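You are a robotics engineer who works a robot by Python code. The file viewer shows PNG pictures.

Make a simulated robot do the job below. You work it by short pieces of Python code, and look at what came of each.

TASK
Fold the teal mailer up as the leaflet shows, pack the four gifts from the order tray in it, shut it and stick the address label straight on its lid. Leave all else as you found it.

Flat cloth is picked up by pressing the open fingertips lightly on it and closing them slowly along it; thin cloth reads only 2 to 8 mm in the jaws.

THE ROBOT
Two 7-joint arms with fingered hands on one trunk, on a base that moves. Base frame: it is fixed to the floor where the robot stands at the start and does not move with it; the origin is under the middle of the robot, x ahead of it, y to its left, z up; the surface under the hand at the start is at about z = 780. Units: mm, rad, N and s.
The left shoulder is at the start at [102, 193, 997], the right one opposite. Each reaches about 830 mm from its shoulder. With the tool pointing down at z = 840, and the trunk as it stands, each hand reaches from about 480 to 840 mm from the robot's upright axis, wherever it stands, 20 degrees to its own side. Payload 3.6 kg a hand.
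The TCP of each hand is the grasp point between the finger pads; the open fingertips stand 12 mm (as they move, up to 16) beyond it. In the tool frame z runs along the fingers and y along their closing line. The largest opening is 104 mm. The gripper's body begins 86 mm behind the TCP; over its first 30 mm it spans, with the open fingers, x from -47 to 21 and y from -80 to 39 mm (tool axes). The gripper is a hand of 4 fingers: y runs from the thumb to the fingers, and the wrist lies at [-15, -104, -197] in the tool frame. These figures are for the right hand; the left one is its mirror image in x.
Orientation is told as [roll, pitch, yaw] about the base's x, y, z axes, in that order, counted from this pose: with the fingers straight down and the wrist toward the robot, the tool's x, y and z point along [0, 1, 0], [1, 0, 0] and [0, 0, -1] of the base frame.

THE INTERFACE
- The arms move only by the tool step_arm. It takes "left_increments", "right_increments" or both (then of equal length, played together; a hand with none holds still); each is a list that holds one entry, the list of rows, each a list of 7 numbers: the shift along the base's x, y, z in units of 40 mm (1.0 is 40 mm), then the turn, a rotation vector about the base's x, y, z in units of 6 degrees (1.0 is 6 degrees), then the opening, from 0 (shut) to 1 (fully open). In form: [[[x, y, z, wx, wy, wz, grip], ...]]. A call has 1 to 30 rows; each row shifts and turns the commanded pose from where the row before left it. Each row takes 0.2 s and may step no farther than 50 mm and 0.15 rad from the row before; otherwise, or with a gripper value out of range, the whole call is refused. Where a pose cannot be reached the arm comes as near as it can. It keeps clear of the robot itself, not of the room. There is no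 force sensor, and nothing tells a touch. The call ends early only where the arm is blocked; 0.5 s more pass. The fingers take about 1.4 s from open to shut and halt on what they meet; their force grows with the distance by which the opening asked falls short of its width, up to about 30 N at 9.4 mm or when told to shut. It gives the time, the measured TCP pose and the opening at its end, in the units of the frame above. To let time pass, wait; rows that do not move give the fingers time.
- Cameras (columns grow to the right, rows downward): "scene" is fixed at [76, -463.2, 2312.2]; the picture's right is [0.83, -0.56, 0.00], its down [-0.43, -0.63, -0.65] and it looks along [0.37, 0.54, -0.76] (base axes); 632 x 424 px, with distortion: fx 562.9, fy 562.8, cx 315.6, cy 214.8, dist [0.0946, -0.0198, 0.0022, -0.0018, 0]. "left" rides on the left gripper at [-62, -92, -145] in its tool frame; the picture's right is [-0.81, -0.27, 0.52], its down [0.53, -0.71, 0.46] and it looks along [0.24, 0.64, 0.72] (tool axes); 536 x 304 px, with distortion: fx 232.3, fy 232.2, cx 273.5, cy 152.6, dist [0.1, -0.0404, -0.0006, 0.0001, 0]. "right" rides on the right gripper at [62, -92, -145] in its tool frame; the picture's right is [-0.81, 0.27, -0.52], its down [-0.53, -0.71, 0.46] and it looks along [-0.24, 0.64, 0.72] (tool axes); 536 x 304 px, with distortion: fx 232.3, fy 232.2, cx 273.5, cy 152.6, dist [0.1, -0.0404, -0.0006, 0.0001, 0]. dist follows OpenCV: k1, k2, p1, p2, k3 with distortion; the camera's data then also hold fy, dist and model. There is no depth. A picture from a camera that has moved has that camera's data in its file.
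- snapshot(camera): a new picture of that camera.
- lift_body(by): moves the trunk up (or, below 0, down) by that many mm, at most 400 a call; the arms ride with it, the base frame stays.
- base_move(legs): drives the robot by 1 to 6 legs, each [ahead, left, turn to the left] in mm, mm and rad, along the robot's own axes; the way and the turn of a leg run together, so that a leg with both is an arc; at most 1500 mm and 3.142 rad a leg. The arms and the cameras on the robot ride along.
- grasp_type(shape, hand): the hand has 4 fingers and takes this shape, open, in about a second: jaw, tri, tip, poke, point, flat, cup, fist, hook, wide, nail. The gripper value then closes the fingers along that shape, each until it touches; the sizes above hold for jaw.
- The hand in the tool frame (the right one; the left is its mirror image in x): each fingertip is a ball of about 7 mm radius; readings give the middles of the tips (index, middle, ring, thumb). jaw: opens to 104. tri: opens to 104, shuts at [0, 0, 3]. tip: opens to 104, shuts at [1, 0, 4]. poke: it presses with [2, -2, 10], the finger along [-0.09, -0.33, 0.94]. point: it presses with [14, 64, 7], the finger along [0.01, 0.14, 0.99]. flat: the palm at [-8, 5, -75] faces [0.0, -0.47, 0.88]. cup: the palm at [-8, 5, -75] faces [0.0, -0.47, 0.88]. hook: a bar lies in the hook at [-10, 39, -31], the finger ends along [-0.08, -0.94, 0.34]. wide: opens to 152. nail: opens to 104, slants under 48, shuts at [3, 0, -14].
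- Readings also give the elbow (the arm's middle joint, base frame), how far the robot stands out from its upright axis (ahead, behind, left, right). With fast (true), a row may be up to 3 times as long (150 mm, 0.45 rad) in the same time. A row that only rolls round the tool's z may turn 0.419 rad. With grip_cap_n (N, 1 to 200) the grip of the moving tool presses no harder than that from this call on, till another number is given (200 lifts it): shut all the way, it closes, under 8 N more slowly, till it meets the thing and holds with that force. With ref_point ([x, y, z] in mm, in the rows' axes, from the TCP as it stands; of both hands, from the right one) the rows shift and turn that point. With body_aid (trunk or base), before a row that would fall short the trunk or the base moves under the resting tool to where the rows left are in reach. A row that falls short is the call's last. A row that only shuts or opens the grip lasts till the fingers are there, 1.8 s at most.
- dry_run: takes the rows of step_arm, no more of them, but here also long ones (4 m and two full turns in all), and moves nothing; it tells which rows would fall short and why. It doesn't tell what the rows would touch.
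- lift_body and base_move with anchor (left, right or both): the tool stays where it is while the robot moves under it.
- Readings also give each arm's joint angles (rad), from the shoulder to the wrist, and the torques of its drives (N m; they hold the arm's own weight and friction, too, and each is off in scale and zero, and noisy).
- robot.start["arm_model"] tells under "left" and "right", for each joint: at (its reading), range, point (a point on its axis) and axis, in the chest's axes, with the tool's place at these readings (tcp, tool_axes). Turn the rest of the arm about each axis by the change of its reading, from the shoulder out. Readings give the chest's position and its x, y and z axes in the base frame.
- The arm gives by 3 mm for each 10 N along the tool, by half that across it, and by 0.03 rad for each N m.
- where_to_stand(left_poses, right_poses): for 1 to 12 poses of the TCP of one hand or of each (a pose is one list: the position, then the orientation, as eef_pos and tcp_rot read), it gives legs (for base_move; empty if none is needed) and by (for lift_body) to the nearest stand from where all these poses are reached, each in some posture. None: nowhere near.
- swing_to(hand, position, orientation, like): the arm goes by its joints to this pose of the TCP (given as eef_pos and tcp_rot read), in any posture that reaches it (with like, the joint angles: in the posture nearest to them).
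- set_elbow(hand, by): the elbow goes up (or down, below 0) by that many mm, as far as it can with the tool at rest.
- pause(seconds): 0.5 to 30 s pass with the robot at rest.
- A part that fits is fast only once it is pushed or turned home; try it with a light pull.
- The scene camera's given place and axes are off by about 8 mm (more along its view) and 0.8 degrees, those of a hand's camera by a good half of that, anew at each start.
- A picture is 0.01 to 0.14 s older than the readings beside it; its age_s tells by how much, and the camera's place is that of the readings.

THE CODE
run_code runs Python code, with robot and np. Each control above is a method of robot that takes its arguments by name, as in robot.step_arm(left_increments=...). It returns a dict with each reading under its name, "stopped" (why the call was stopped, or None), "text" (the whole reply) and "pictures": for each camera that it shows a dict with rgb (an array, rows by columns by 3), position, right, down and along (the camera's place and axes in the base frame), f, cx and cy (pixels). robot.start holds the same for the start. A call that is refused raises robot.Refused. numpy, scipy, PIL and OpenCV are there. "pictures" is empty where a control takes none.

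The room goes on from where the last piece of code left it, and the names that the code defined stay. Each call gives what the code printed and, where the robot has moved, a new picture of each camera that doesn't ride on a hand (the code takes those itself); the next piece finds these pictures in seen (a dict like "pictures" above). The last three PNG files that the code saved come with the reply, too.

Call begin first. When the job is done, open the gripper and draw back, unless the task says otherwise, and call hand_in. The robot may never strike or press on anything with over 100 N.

Request:
begin()

```text
The code runs in /workdir/runs/start0.
clock: 0.0
left_eef_pos: [362.1, 411.7, 913.5]
left_tcp_rot: [0.0, -0.001, 0.0]
left_width: 103.6
left_shape: jaw
left_fingertips: [[-5.8, 57.8, 3.0], [11.1, 59.1, 3.9], [28.7, 59.5, -0.1], [-0.2, -59.2, 1.8]]
left_joint angles: [0.227, 1.154, 1.211, 2.285, 1.485, -1.765, 0.323]
left_joint torques: [2.72, 11.42, 4.98, -0.22, -0.2, 0.65, 0.07]
left_elbow: [66.6, 491.3, 900.3]
right_eef_pos: [537.5, -38.9, 936.2]
right_tcp_rot: [0.0, 0.002, 0.001]
right_width: 103.7
right_shape: jaw
right_fingertips: [[5.4, 58.6, 3.5], [-11.5, 59.3, 4.7], [-28.1, 59.2, -0.5], [-0.1, -59.5, 1.3]]
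right_joint angles: [2.098, 0.403, -0.941, 1.958, 0.949, -2.011, 1.178]
right_joint torques: [14.22, -2.14, 5.25, -0.97, -0.38, 0.31, -0.07]
right_elbow: [397.9, -290.3, 974.2]
trunk travel left (down, up): [-225.0, 311.0]
robot x, y, heading: [-0.3, -1.8, -0.006]
stands out: [613.0, 294.0, 554.0, 364.0]
chest position: [85.8, -0.7, 1010.1]
chest axes: [[0.7872, 0.0, -0.6166], [0.0, 1.0, 0.0], [0.6166, 0.0, 0.7872]]
at 0 s; pictures: scene
```

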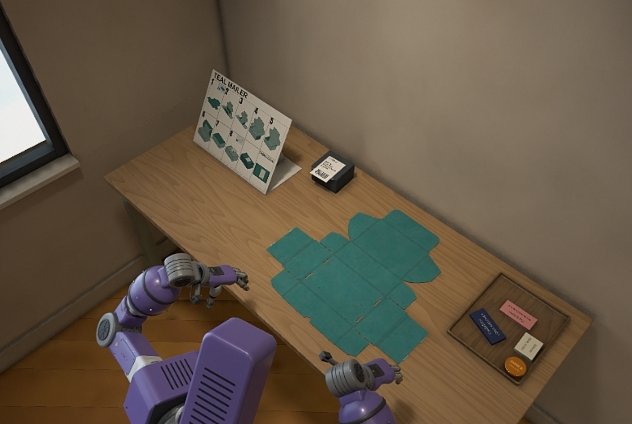

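```python
import numpy as np, cv2
from PIL import Image
print(robot.start.keys())
print(robot.start['arm_model'])
def save(p,name,s=2):
    im=Image.fromarray(p['rgb']); im=im.resize((im.width*s,im.height*s),Image.LANCZOS); im.save(name)
for c in ['scene','left','right']:
    r=robot.snapshot(camera=c)
    p=r['pictures'][c]
    print(c,{k:v for k,v in p.items() if k!='rgb'})
    save(p,c+'.png',3 if c=='scene' else 2)
print(r['text'])
print([a for a in dir(robot) if not a.startswith('_')])
```

```text
dict_keys(['stopped', 'text', 'clock', 'left_eef_pos', 'left_tcp_rot', 'left_width', 'left_shape', 'left_fingertips', 'left_joint angles', 'left_joint torques', 'left_elbow', 'right_eef_pos', 'right_tcp_rot', 'right_width', 'right_shape', 'right_fingertips', 'right_joint angles', 'right_joint torques', 'right_elbow', 'trunk travel left (down, up)', 'robot x, y, heading', 'stands out', 'chest position', 'chest axes', 'pictures', 'arm_model'])
{'left': {'at': [0.22724, 1.15454, 1.21178, 2.28394, 1.48493, -1.76505, 0.32358], 'range': [[-1.15192, 2.96706], [-0.40143, 2.56563], [-2.56563, 2.56563], [0.03491, 2.51327], [-2.86234, 2.86234], [-2.00713, 2.00713], [-3.00197, 3.00197]], 'point': [[20.0, 124.6, 0.0], [20.0, 192.6, 0.0], [28.5, 278.2, -36.9], [52.8, 489.0, -96.3], [62.6, 487.6, -0.1], [73.0, 426.6, 185.7], [126.1, 426.6, 171.5]], 'axis': [[0.0, -1.0, 0.0], [0.9743, 0.0, 0.2253], [-0.0911, -0.9146, 0.394], [0.9846, -0.1421, -0.1021], [-0.0533, 0.3119, -0.9486], [-0.0815, -0.9482, -0.3072], [-0.9662, -0.0004, 0.2576]], 'slides': [False, False, False, False, False, False, False], 'tcp': [276.9, 411.6, 94.8], 'tool_axes': [[-0.0004, 1.0, -0.0001], [0.7873, 0.0004, 0.6166], [0.6166, 0.0002, -0.7873]]}, 'right': {'at': [2.09806, 0.40265, -0.94073, 1.95826, 0.94859, -2.0101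, 1.17845], 'range': [[-1.15192, 2.96706], [-0.40143, 2.56563], [-2.56563, 2.56563], [0.03491, 2.51327], [-2.86234, 2.86234], [-2.00713, 2.00713], [-3.00197, 3.00197]], 'point': [[20.0, -124.6, 0.0], [20.0, -192.6, 0.0], [94.4, -229.3, 43.3], [267.4, -293.2, 163.9], [259.0, -218.5, 224.7], [196.0, -54.7, 311.6], [249.1, -54.7, 297.5]], 'axis': [[0.0, -1.0, 0.0], [0.5031, 0.0, -0.8642], [0.7951, -0.3918, 0.4629], [-0.6061, -0.5421, 0.5821], [-0.3216, 0.8363, 0.444], [0.238, -0.3824, 0.8928], [0.9663, -0.0001, -0.2576]], 'slides': [False, False, False, False, False, False, False], 'tcp': [399.8, -39.7, 220.8], 'tool_axes': [[0.0001, 1.0, 0.0001], [0.7872, -0.0002, 0.6167], [0.6167, 0.0, -0.7872]]}}
scene {'position': array([  76. , -463.2, 2312.2]), 'right': array([ 0.8252, -0.5649,  0.    ]), 'down': array([-0.4295, -0.6274, -0.6496]), 'along': array([ 0.367 ,  0.536 , -0.7603]), 'f': 562.9, 'cx': 315.6, 'cy': 214.8, 'fy': 562.8, 'dist': array([ 0.0946, -0.0198,  0.0022, -0.0018,  0.    ]), 'model': 'radial', 'age_s': 0.11}
left {'position': array([ 270.4,  349.4, 1058.4]), 'right': array([-0.276 , -0.8103, -0.517 ]), 'down': array([-0.7137,  0.5329, -0.4544]), 'along': array([ 0.6437,  0.2436, -0.7254]), 'f': 232.3, 'cx': 273.5, 'cy': 152.6, 'fy': 232.2, 'dist': array([ 0.1   , -0.0404, -0.0006,  0.0001,  0.    ]), 'model': 'radial', 'age_s': 0.095}
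right {'position': array([ 445.5,   23.1, 1082.2]), 'right': array([ 0.2757, -0.8105,  0.5168]), 'down': array([-0.7127, -0.5332, -0.4559]), 'along': array([ 0.645 , -0.2426, -0.7246]), 'f': 232.3, 'cx': 273.5, 'cy': 152.6, 'fy': 232.2, 'dist': array([ 0.1   , -0.0404, -0.0006,  0.0001,  0.    ]), 'model': 'radial', 'age_s': 0.122}
taken
['Refused', 'start']
at 0 s; pictures: scene.png, left.png, right.png
```

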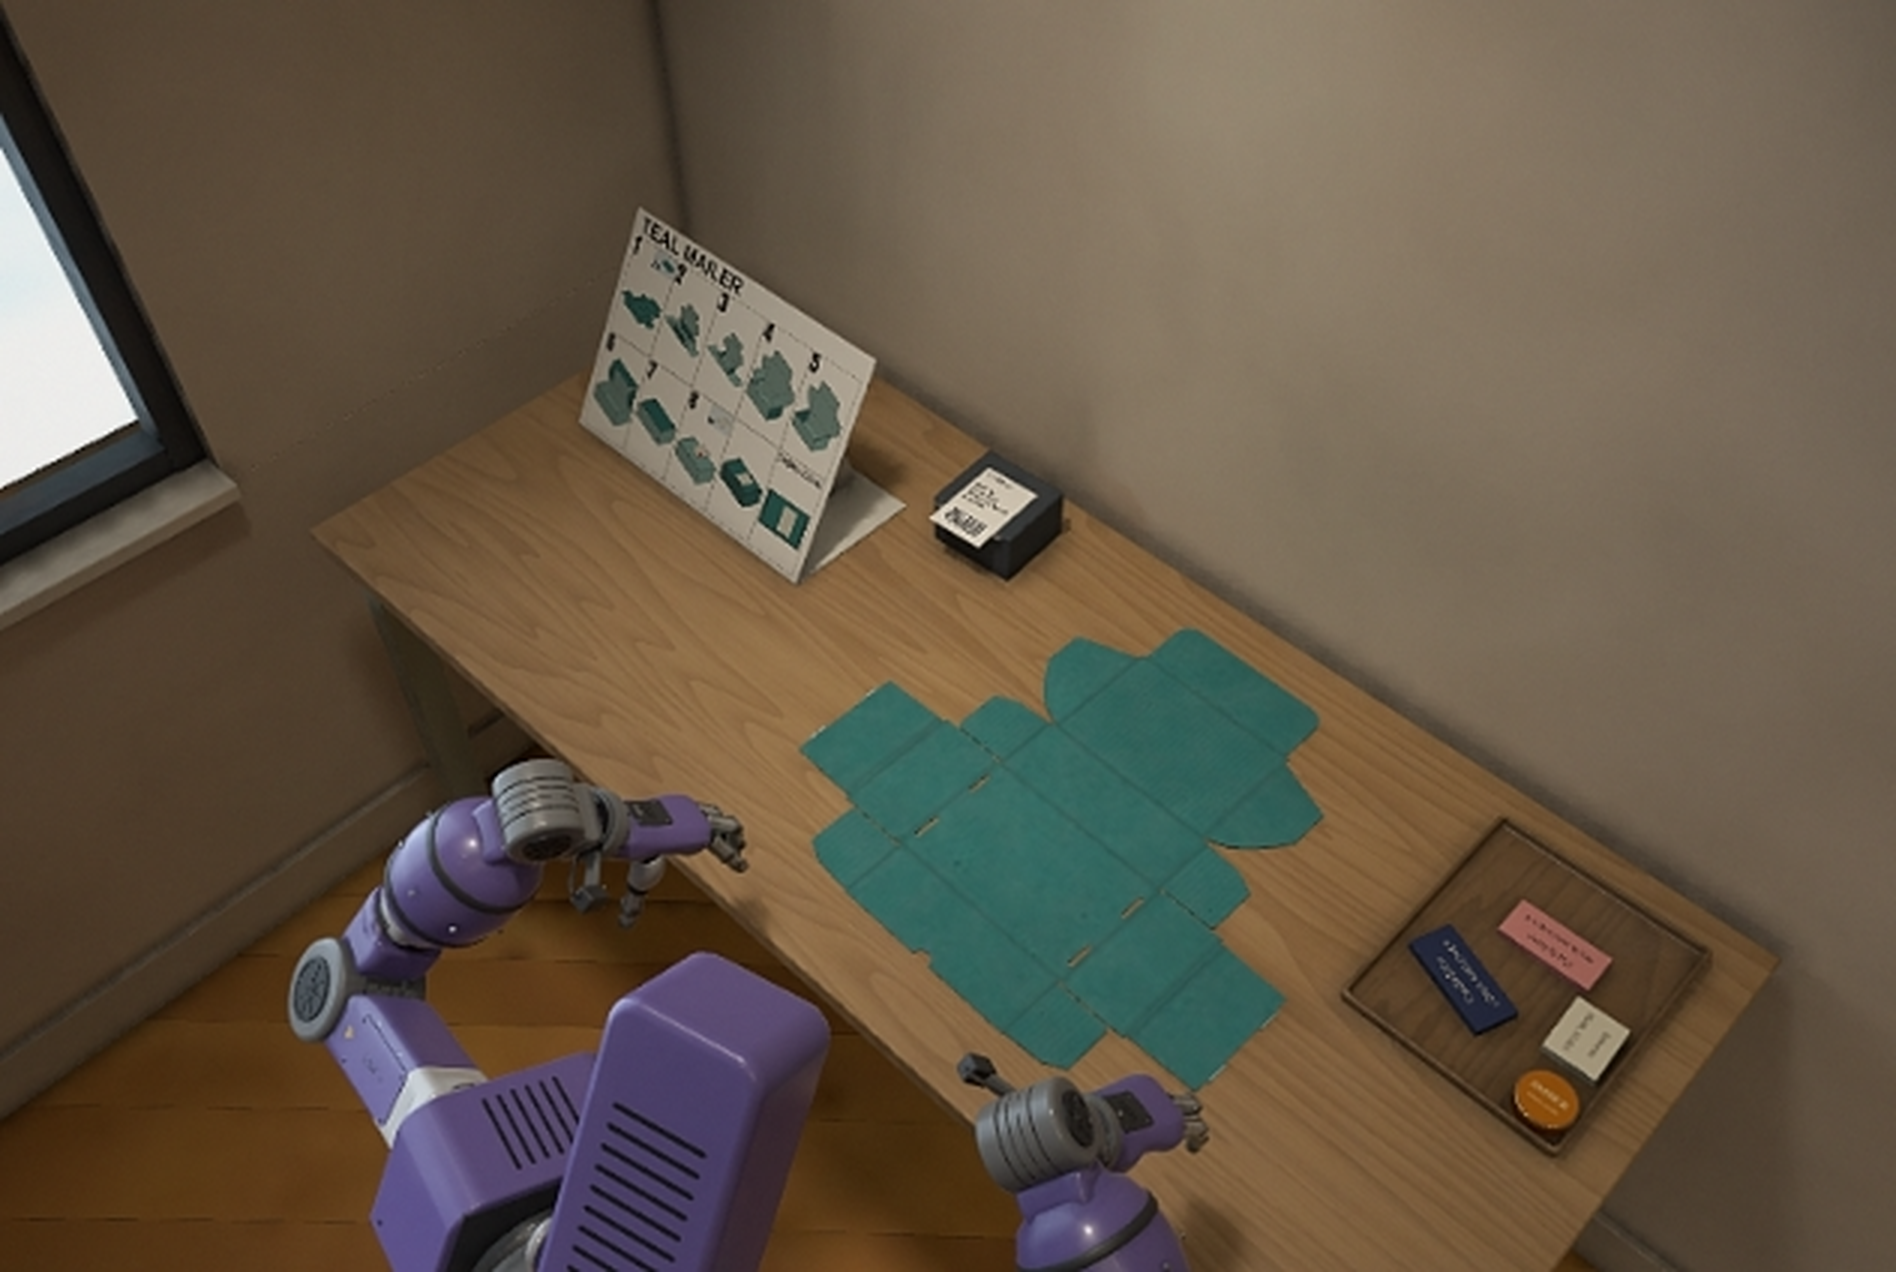

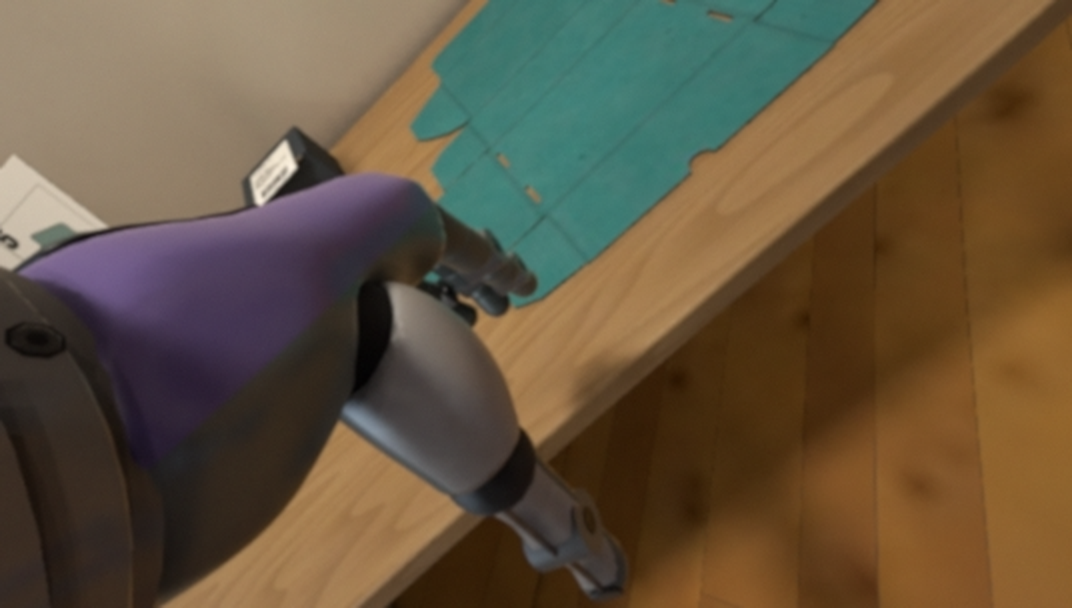

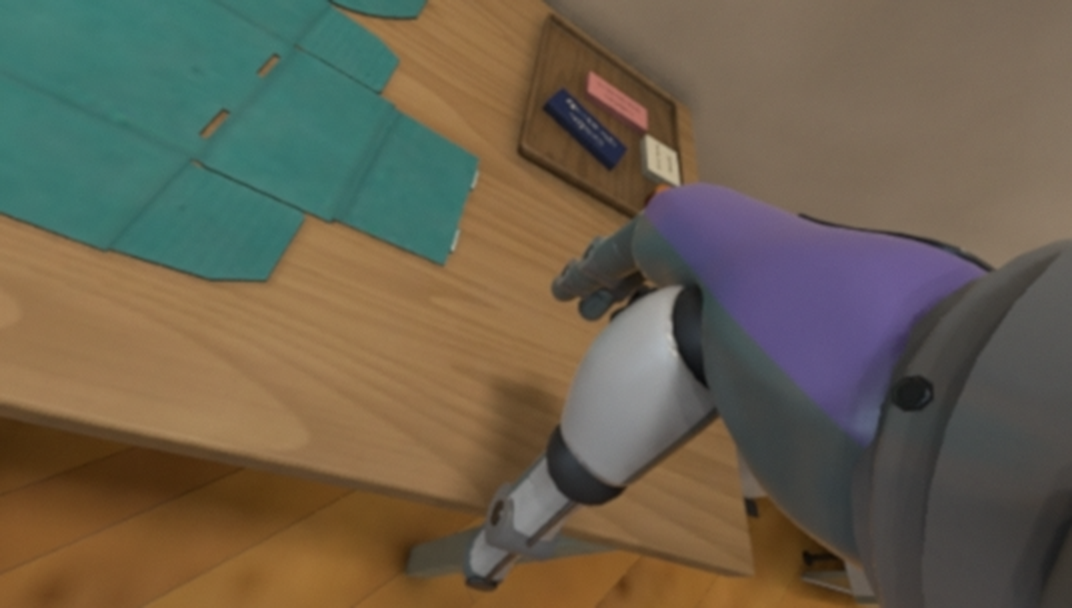

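```python
lib = r'''
import numpy as np, cv2
from PIL import Image, ImageDraw
from scipy.spatial.transform import Rotation as Rot
def save(p,name,s=2):
    a=p['rgb'] if isinstance(p,dict) else p
    im=Image.fromarray(a); im=im.resize((int(im.width*s),int(im.height*s)),Image.LANCZOS); im.save(name)
def Kof(p): return np.array([[p['f'],0,p['cx']],[0,p.get('fy',p['f']),p['cy']],[0,0,1.]])
def Rof(p):
    M=np.array([p['right'],p['down'],p['along']],float)
    u,s,vt=np.linalg.svd(M); return u@vt
def proj(p,X):
    X=np.asarray(X,float); sh=X.shape[:-1]; X=X.reshape(-1,3)
    c=(X-p['position'])@Rof(p).T
    z=np.maximum(c[:,2],1e-3)
    x=c[:,0]/z; y=c[:,1]/z; r2=x*x+y*y
    k1,k2,p1,p2,k3=p['dist']
    rr=np.minimum(r2,2.2)
    d=1+k1*rr+k2*rr*rr+k3*rr**3
    xd=x*d+2*p1*x*y+p2*(r2+2*x*x); yd=y*d+p1*(r2+2*y*y)+2*p2*x*y
    out=np.stack([p['f']*xd+p['cx'],p.get('fy',p['f'])*yd+p['cy']],-1)
    out[c[:,2]<1]=-1e4
    return out.reshape(*sh,2)
def ray(p,uv):
    uv=np.asarray(uv,float).reshape(-1,1,2)
    n=cv2.undistortPointsIter(uv,Kof(p),np.array(p['dist'],float),None,None,(cv2.TERM_CRITERIA_COUNT|cv2.TERM_CRITERIA_EPS,50,1e-9)).reshape(-1,2)
    d=np.c_[n,np.ones(len(n))]@Rof(p)
    return d/np.linalg.norm(d,axis=1,keepdims=True)
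def onz(p,uv,z):
    d=ray(p,uv); t=(z-p['position'][2])/d[:,2]
    return p['position']+d*t[:,None]
def tri(ps,uvs):
    A=np.zeros((3,3));b=np.zeros(3);ds=[]
    for p,uv in zip(ps,uvs):
        d=ray(p,uv)[0];M=np.eye(3)-np.outer(d,d);A+=M;b+=M@p['position'];ds.append(M)
    X=np.linalg.solve(A,b)
    return X,[float(np.linalg.norm(M@(X-p['position']))) for M,p in zip(ds,ps)]
def top(p,xr,yr,z,s=1.5,name=None,grid=50):
    # picture: up=+x, left=+y
    xs=np.arange(xr[1],xr[0],-1/s); ys=np.arange(yr[1],yr[0],-1/s)
    X,Y=np.meshgrid(xs,ys,indexing='ij')
    uv=proj(p,np.stack([X,Y,np.full_like(X,z)],-1)).astype(np.float32)
    im=cv2.remap(p['rgb'],uv[...,0],uv[...,1],cv2.INTER_CUBIC)
    if grid:
        im=np.ascontiguousarray(im); ov=im.copy()
        for x in range(int(np.ceil(xr[0]/grid))*grid,int(xr[1])+1,grid):
            r=int(round((xr[1]-x)*s)); cv2.line(ov,(0,r),(im.shape[1],r),(255,255,0),1)
        for y in range(int(np.ceil(yr[0]/grid))*grid,int(yr[1])+1,grid):
            c=int(round((yr[1]-y)*s)); cv2.line(ov,(c,0),(c,im.shape[0]),(255,255,0),1)
        im=cv2.addWeighted(im,0.8,ov,0.2,0)
        for x in range(int(np.ceil(xr[0]/grid))*grid,int(xr[1])+1,grid):
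            r=int(round((xr[1]-x)*s)); cv2.putText(im,str(x),(0,r),0,0.4,(255,255,255),1)
        for y in range(int(np.ceil(yr[0]/grid))*grid,int(yr[1])+1,grid):
            c=int(round((yr[1]-y)*s)); cv2.putText(im,str(y),(c,10),0,0.4,(255,255,255),1)
    if name: Image.fromarray(im).save(name)
    return im
R0=np.array([[0,1,0],[1,0,0],[0,0,-1.]]).T
def rpy2R(r): return Rot.from_euler('xyz',r).as_matrix()@R0
def R2rpy(R): return Rot.from_matrix(R@R0.T).as_euler('xyz')
'''
open('/workdir/lib.py','w').write(lib); exec(lib)
S0=robot.snapshot(camera='scene')['pictures']['scene']
top(S0,(350,1150),(-500,1250),780,1.0,'top.png')
print(onz(S0,np.array([[640,207],[875,360],[580,422],[797,583],[313,530],[1780,960]])/3,780))
```

```text
[[ 925.30641382 1599.96491443  780.        ]
 [1027.24194303 1102.74532215  780.        ]
 [ 632.4631436  1216.38036181  780.        ]
 [ 719.64356383  803.13432861  780.        ]
 [ 269.64764997 1219.42886141  780.        ]
 [1274.2956528  -203.44574059  780.        ]]
at 0 s; pictures: top.png
```

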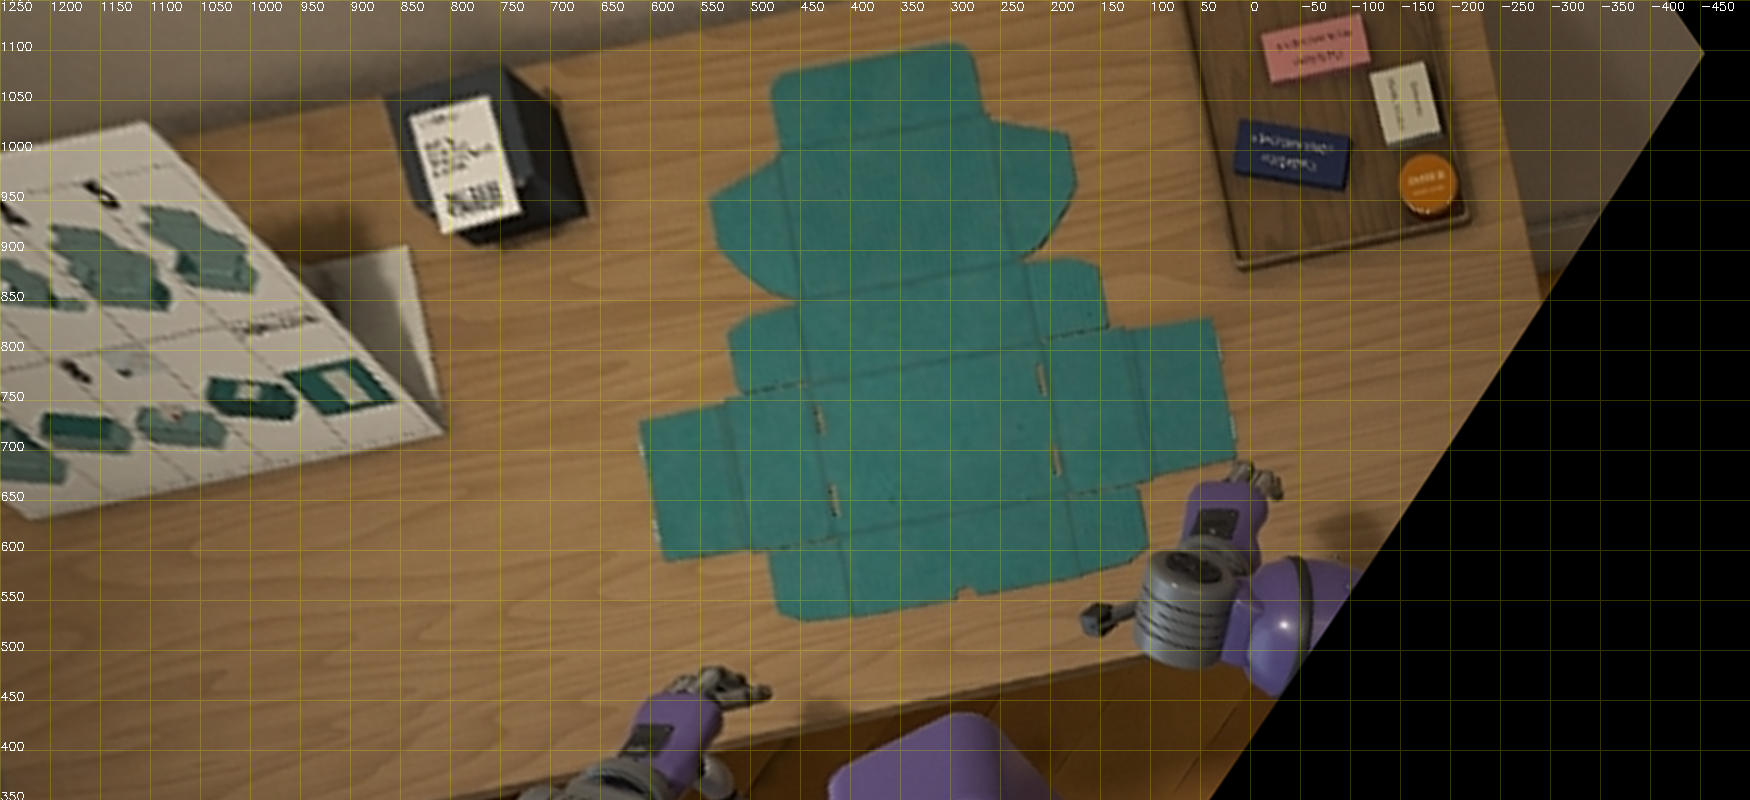

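```python
from scipy.optimize import least_squares
BL=onz(S0,np.array([580,422])/3-0.33,782)[0]; BR=onz(S0,np.array([797,583])/3-0.33,782)[0]
e=(BL-BR)/np.linalg.norm(BL-BR); n=np.array([e[1],-e[0],0])
def f(q):
    u=n*np.sin(q[0])+np.array([0,0,1])*np.cos(q[0])
    return np.r_[proj(S0,BL+u*q[1])-(np.array([640,207])/3-.33),proj(S0,BR+u*q[1])-(np.array([875,360])/3-.33)]
s=least_squares(f,[0.3,300]); print(BL,BR,np.linalg.norm(BL-BR),n,s.x,s.fun)
LU=n*np.sin(s.x[0])+np.array([0,0,1])*np.cos(s.x[0]); LH=s.x[1]; LE=-e
def plane(p,O,ex,ey,w,h,s=3,name=None):
    a=np.arange(0,w,1/s); b=np.arange(0,h,1/s)
    P=O+a[None,:,None]*ex+b[:,None,None]*ey
    uv=proj(p,P).astype(np.float32)
    im=cv2.remap(p['rgb'],uv[...,0],uv[...,1],cv2.INTER_CUBIC)
    if name: Image.fromarray(im).save(name)
    return im
plane(S0,BL+LU*LH,LE,-LU,430,LH,3,'leaf.png')
lib2=r'''
ST={}
def upd(r):
    for k,v in r.items():
        if k not in('pictures','text'): ST[k]=v
    if r.get('stopped'): print('STOPPED:',r['stopped'])
    return r
def pose(h): return np.array(ST[h+'_eef_pos'],float), rpy2R(ST[h+'_tcp_rot'])
def snap(c):
    return robot.snapshot(camera=c)['pictures'][c]
'''
exec(lib2); upd(robot.start)
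print(robot.dry_run(left_increments=[[[1,0,1,0,0,0,1]]]))
```

```text
[ 631.53594012 1216.68173852  782.        ] [718.65632197 803.58402864 782.        ] 422.18441331062985 [0.97847693 0.20635623 0.        ] [  0.51769875 301.46193091] [-0.39212511  0.07205288  0.41830502 -0.02302868]
{'stopped': None, 'text': 'every row is in reach\nleft fingertips at the last pose, as now bent (base frame): [[460.0, 406.0, 951.0], [461.0, 423.0, 950.0], [462.0, 440.0, 954.0], [343.0, 412.0, 952.0]]', 'every row is in reach': '', 'left fingertips at the last pose, as now bent (base frame)': [[460.0, 406.0, 951.0], [461.0, 423.0, 950.0], [462.0, 440.0, 954.0], [343.0, 412.0, 952.0]], 'pictures': {}}
at 0 s; pictures: scene, leaf.png
```

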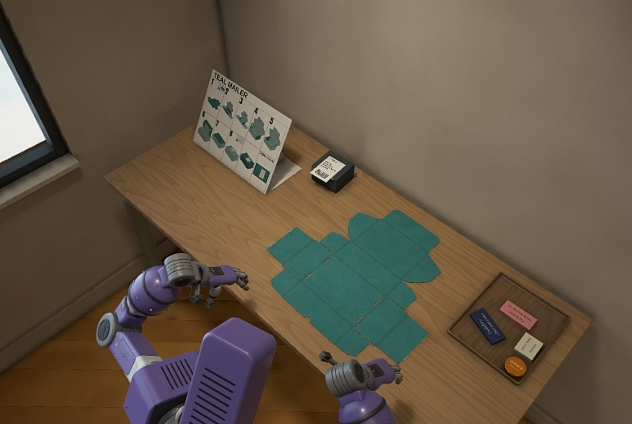

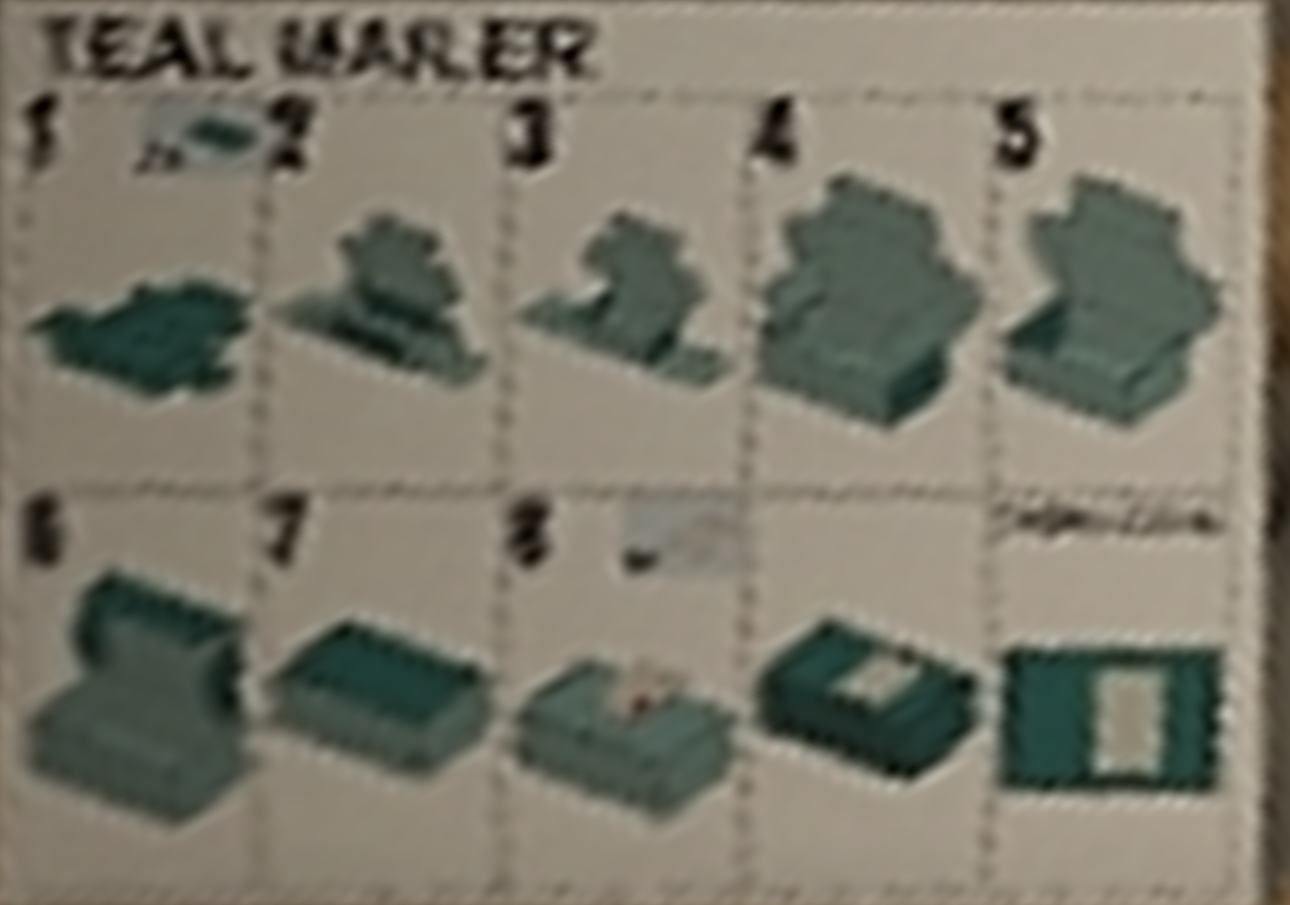

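```python
lib3=r'''
CMD={}
def sync(h=None):
    for k in ([h] if h else ['left','right']):
        p,R=pose(k); g=CMD[k][2] if k in CMD else 1.0
        CMD[k]=(p,R,g)
def Rz(a): return Rot.from_rotvec([0,0,a]).as_matrix()
def Rx(a): return Rot.from_rotvec([a,0,0]).as_matrix()
def Ry(a): return Rot.from_rotvec([0,a,0]).as_matrix()
def rows_for(h,ways,start=None):
    p,R,g=start or CMD[h]; rows=[]
    for (p2,R2,g2) in ways:
        rv=Rot.from_matrix(R2@R.T).as_rotvec()
        rows.append([*((np.array(p2)-p)/40),*(rv/np.radians(6)),float(np.clip(g2,0,1))]); p,R,g=np.array(p2,float),R2,g2
    return [[float(x) for x in r] for r in rows]
def interp(a,b,n):
    rv=Rot.from_matrix(b[1]@a[1].T).as_rotvec()
    return [(a[0]+(b[0]-a[0])*t,Rot.from_rotvec(rv*t).as_matrix()@a[1],a[2]+(b[2]-a[2])*t) for t in np.arange(1,n+1)/n]
def nsteps(a,b,v,w):
    return max(1,int(np.ceil(np.linalg.norm(b[0]-a[0])/v-1e-6)),int(np.ceil(np.linalg.norm(Rot.from_matrix(b[1]@a[1].T).as_rotvec())/w-1e-6)))
def fill(prev,t):
    if t is None: return prev
    t=list(t)+[None]*(3-len(t))
    return (prev[0] if t[0] is None else np.array(t[0],float), prev[1] if t[1] is None else t[1], prev[2] if t[2] is None else t[2])
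def plan(L=None,R=None,v=35,w=0.12):
    # L,R: lists of waypoints (p,R,g), equal length if both
    W={k:x for k,x in (('left',L),('right',R)) if x is not None}
    W={k:(x if isinstance(x,list) else [x]) for k,x in W.items()}
    m=max(len(x) for x in W.values()); cur={k:CMD[k] for k in W}; out={k:[] for k in W}
    for i in range(m):
        tg={k:fill(cur[k],W[k][i] if i<len(W[k]) else None) for k in W}
        n=max(nsteps(cur[k],tg[k],v,w) for k in W)
        for k in W: out[k]+=interp(cur[k],tg[k],n); cur[k]=tg[k]
    return out
def report(hs=('left','right')):
    for k in hs:
        p,R=pose(k); e=p-CMD[k][0]; a=np.linalg.norm(Rot.from_matrix(R@CMD[k][1].T).as_rotvec())
        print(k,'pos',np.round(toM(p),1),'err',np.round(MR.T@e,1),'rot %.3f'%a,'w',ST[k+'_width'])
def play(out,quiet=False,**kw):
    n=len(next(iter(out.values()))); 
    for i in range(0,n,30):
        args={k+'_increments':[rows_for(k,out[k][i:i+30])] for k in out}
        r=upd(robot.step_arm(**args,**kw))
        for k in out: CMD[k]=out[k][i:i+30][-1]
        bad=r.get('stopped') or 'short' in r['text']
        if bad:
            print(r['text'][:700]); report(list(out))
            for k in out: sync(k)
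            return False
    if not quiet: report(list(out))
    return True
def go(L=None,R=None,v=35,w=0.12,quiet=False,**kw):
    return play(plan(L,R,v,w),quiet,**kw)
def dry(L=None,R=None,v=35,w=0.12,n=30):
    out=plan(L,R,v,w); m=len(next(iter(out.values())))
    idx=np.unique(np.round(np.linspace(0,m-1,min(m,n))).astype(int))
    r=robot.dry_run(**{k+'_increments':[rows_for(k,[out[k][i] for i in idx])] for k in out})
    t=r['text']; print('DRY(%d rows):'%len(idx),' | '.join(l for l in t.split('\n') if 'fingertips at' not in l)); return 'every row is in reach' in t
MO=np.zeros(3); MR=Rz(0.208)
def toM(p): return (np.asarray(p,float)-MO)@MR
def W(x,y=None,z=None):
    p=np.array(x,float) if y is None else np.array([x,y,z],float)
    return p@MR.T+MO
CAM={'left':(np.array([-62,-92,-145.]),np.array([[-0.81,-0.27,0.52],[0.53,-0.71,0.46],[0.24,0.64,0.72]])),
     'right':(np.array([62,-92,-145.]),np.array([[-0.81,0.27,-0.52],[-0.53,-0.71,0.46],[-0.24,0.64,0.72]]))}
'''
exec(lib3); open('/workdir/lib.py','a').write(lib2+lib3)
sync()
r=upd(robot.base_move(legs=[[0,0,0.214],[0,560,0]])); print(r['text']); sync()
save(snap('left'),'left.png')
```

```text
clock: 6.0
left_eef_pos: [149.2, 1025.3, 913.1]
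left_tcp_rot: [-0.001, 0.0, 0.212]
left_width: 103.6
left_shape: jaw
left_fingertips: [[-5.8, 57.8, 3.0], [11.1, 59.1, 3.9], [28.7, 59.5, -0.1], [-0.2, -59.2, 1.8]]
left_joint angles: [0.227, 1.154, 1.211, 2.283, 1.485, -1.765, 0.323]
left_joint torques: [2.5, 11.55, 4.96, -0.44, -0.18, 0.61, 0.06]
left_elbow: [-154.8, 1038.9, 899.3]
right_eef_pos: [415.1, 622.1, 937.1]
right_tcp_rot: [0.0, 0.001, 0.214]
right_width: 103.7
right_shape: jaw
right_fingertips: [[5.4, 58.6, 3.5], [-11.5, 59.3, 4.7], [-28.1, 59.2, -0.5], [-0.1, -59.5, 1.3]]
right_joint angles: [2.098, 0.403, -0.941, 1.958, 0.948, -2.011, 1.178]
right_joint torques: [14.32, -2.1, 5.23, -1.07, -0.39, 0.29, -0.06]
right_elbow: [330.5, 344.2, 974.2]
trunk travel left (down, up): [-225.0, 311.0]
robot x, y, heading: [-119.8, 544.5, 0.214]
stands out: [613.0, 294.0, 554.0, 364.0]
chest position: [-34.1, 565.0, 1010.2]
chest axes: [[0.7696, 0.1658, -0.6167], [-0.211, 0.9775, -0.0005], [0.6027, 0.1305, 0.7872]]
at 6 s; pictures: scene, left.png
```

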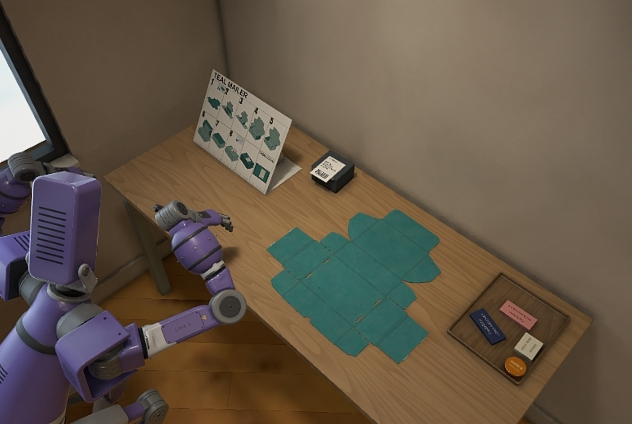

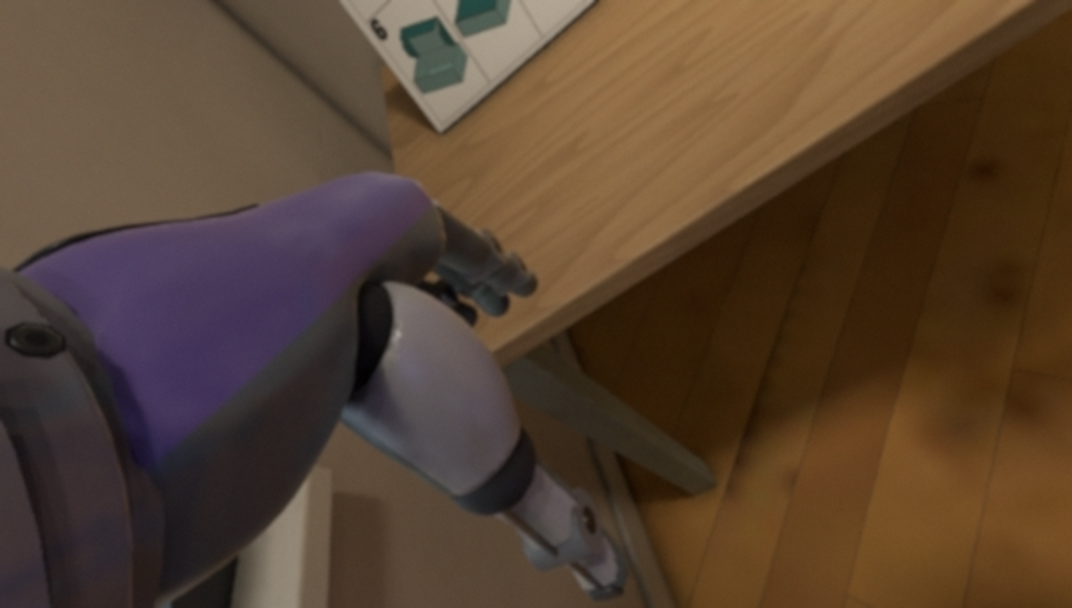

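```python
def TR(roll=0,pitch=0,yaw=0): return MR@Rz(yaw)@Ry(pitch)@Rx(roll)@R0
r=upd(robot.base_move(legs=[[80,0,0]])); sync(); print(ST['robot x, y, heading'])
tg=(W(780,980,950),TR(0,-0.15,0),0.1)
if dry(L=tg): go(L=tg)
P1=snap('left'); save(P1,'left.png')
plane(P1,BL+LU*LH,LE,-LU,430,LH,3,'leaf.png');
```

```text
[-39.9, 563.6, 0.217]
DRY(10 rows): every row is in reach
left pos [779.6 981.2 950. ] err [-0.4  1.2  0. ] rot 0.009 w 15.5
at 10 s; pictures: scene, left.png, leaf.png
```

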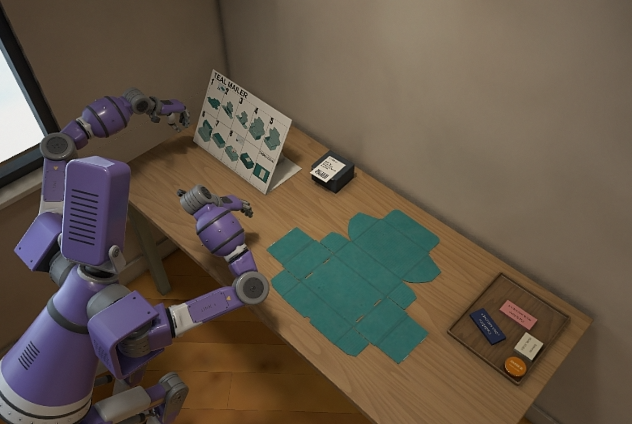

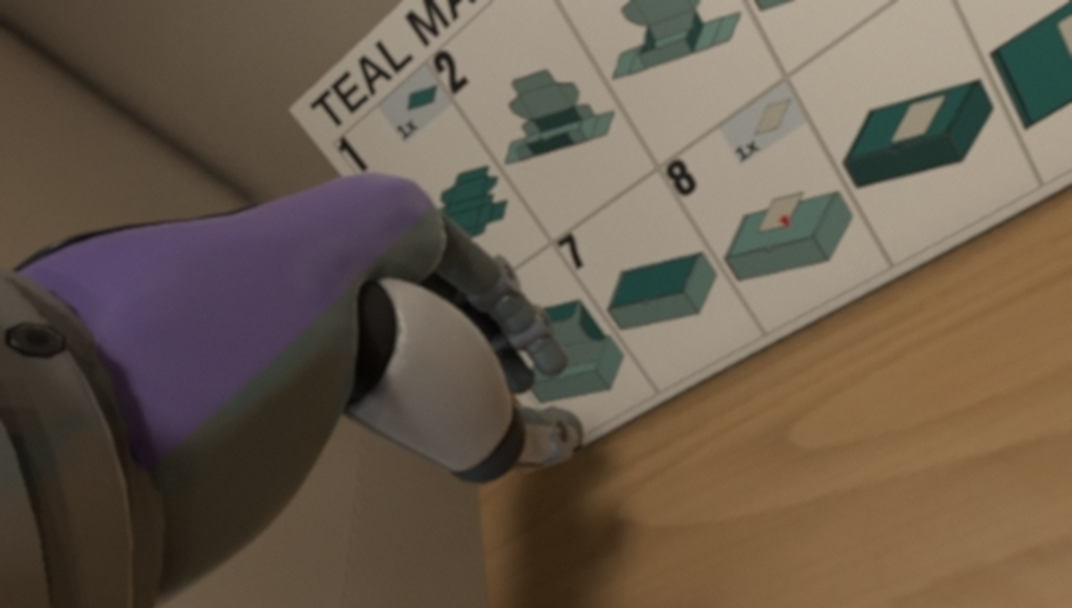

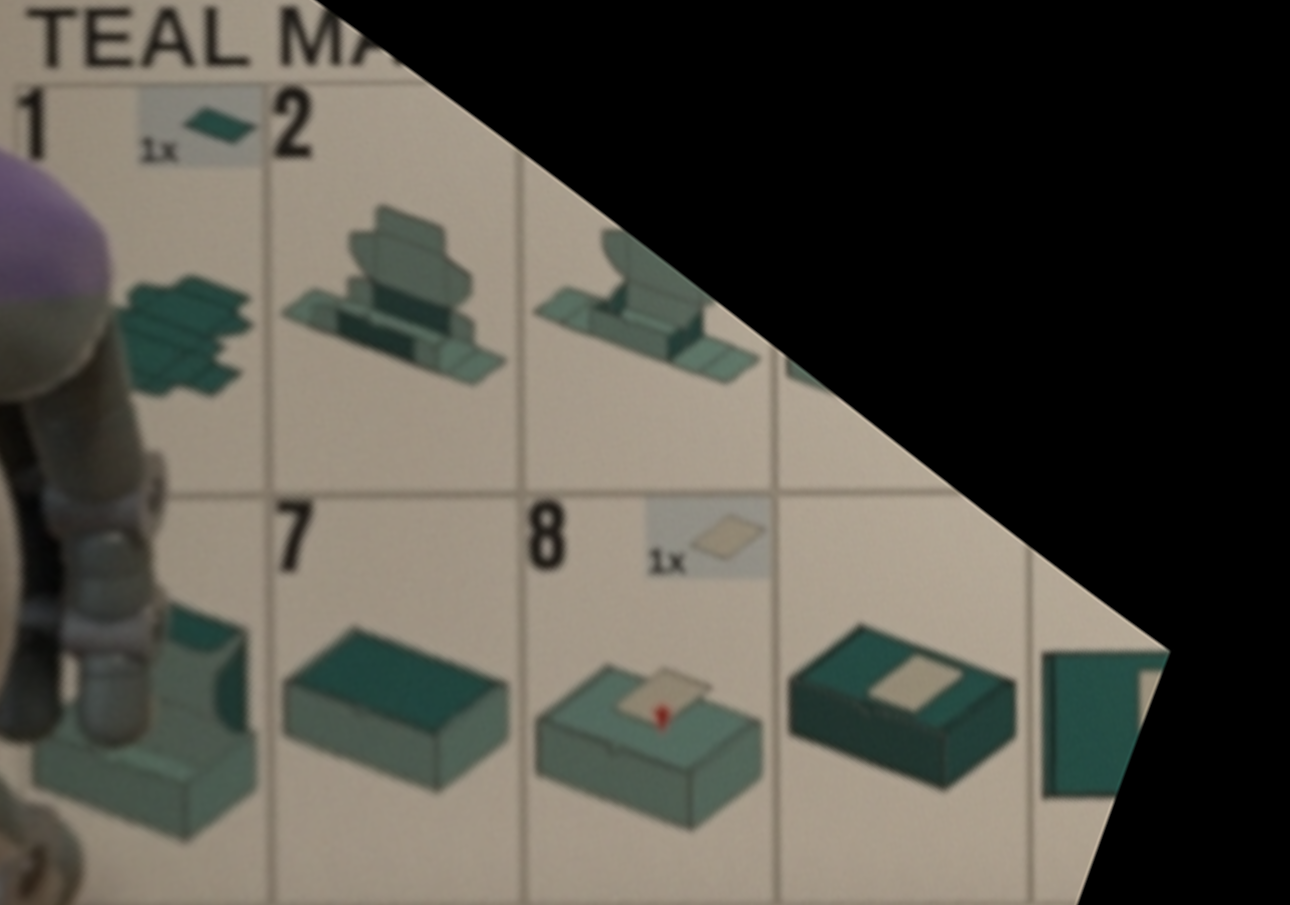

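```python
tg=(W(830,860,1020),TR(0,-0.2,0),0.1)
if dry(L=tg): go(L=tg)
P2=snap('left')
plane(P2,BL+LU*LH,LE,-LU,430,LH,4,'leaf.png');
tg=(W(810,760,980),TR(0,-0.2,0),0.1)
if dry(L=tg): go(L=tg)
P3=snap('left')
plane(P3,BL+LU*LH,LE,-LU,430,LH,4,'leaf2.png');
```

```text
DRY(5 rows): every row is in reach
left pos [ 828.1  862.  1019.7] err [-1.9  2.  -0.3] rot 0.006 w 9.5
DRY(4 rows): every row is in reach
left pos [809.7 760.6 980.6] err [-0.3  0.6  0.6] rot 0.005 w 9.5
at 12 s; pictures: scene, leaf.png, leaf2.png
```

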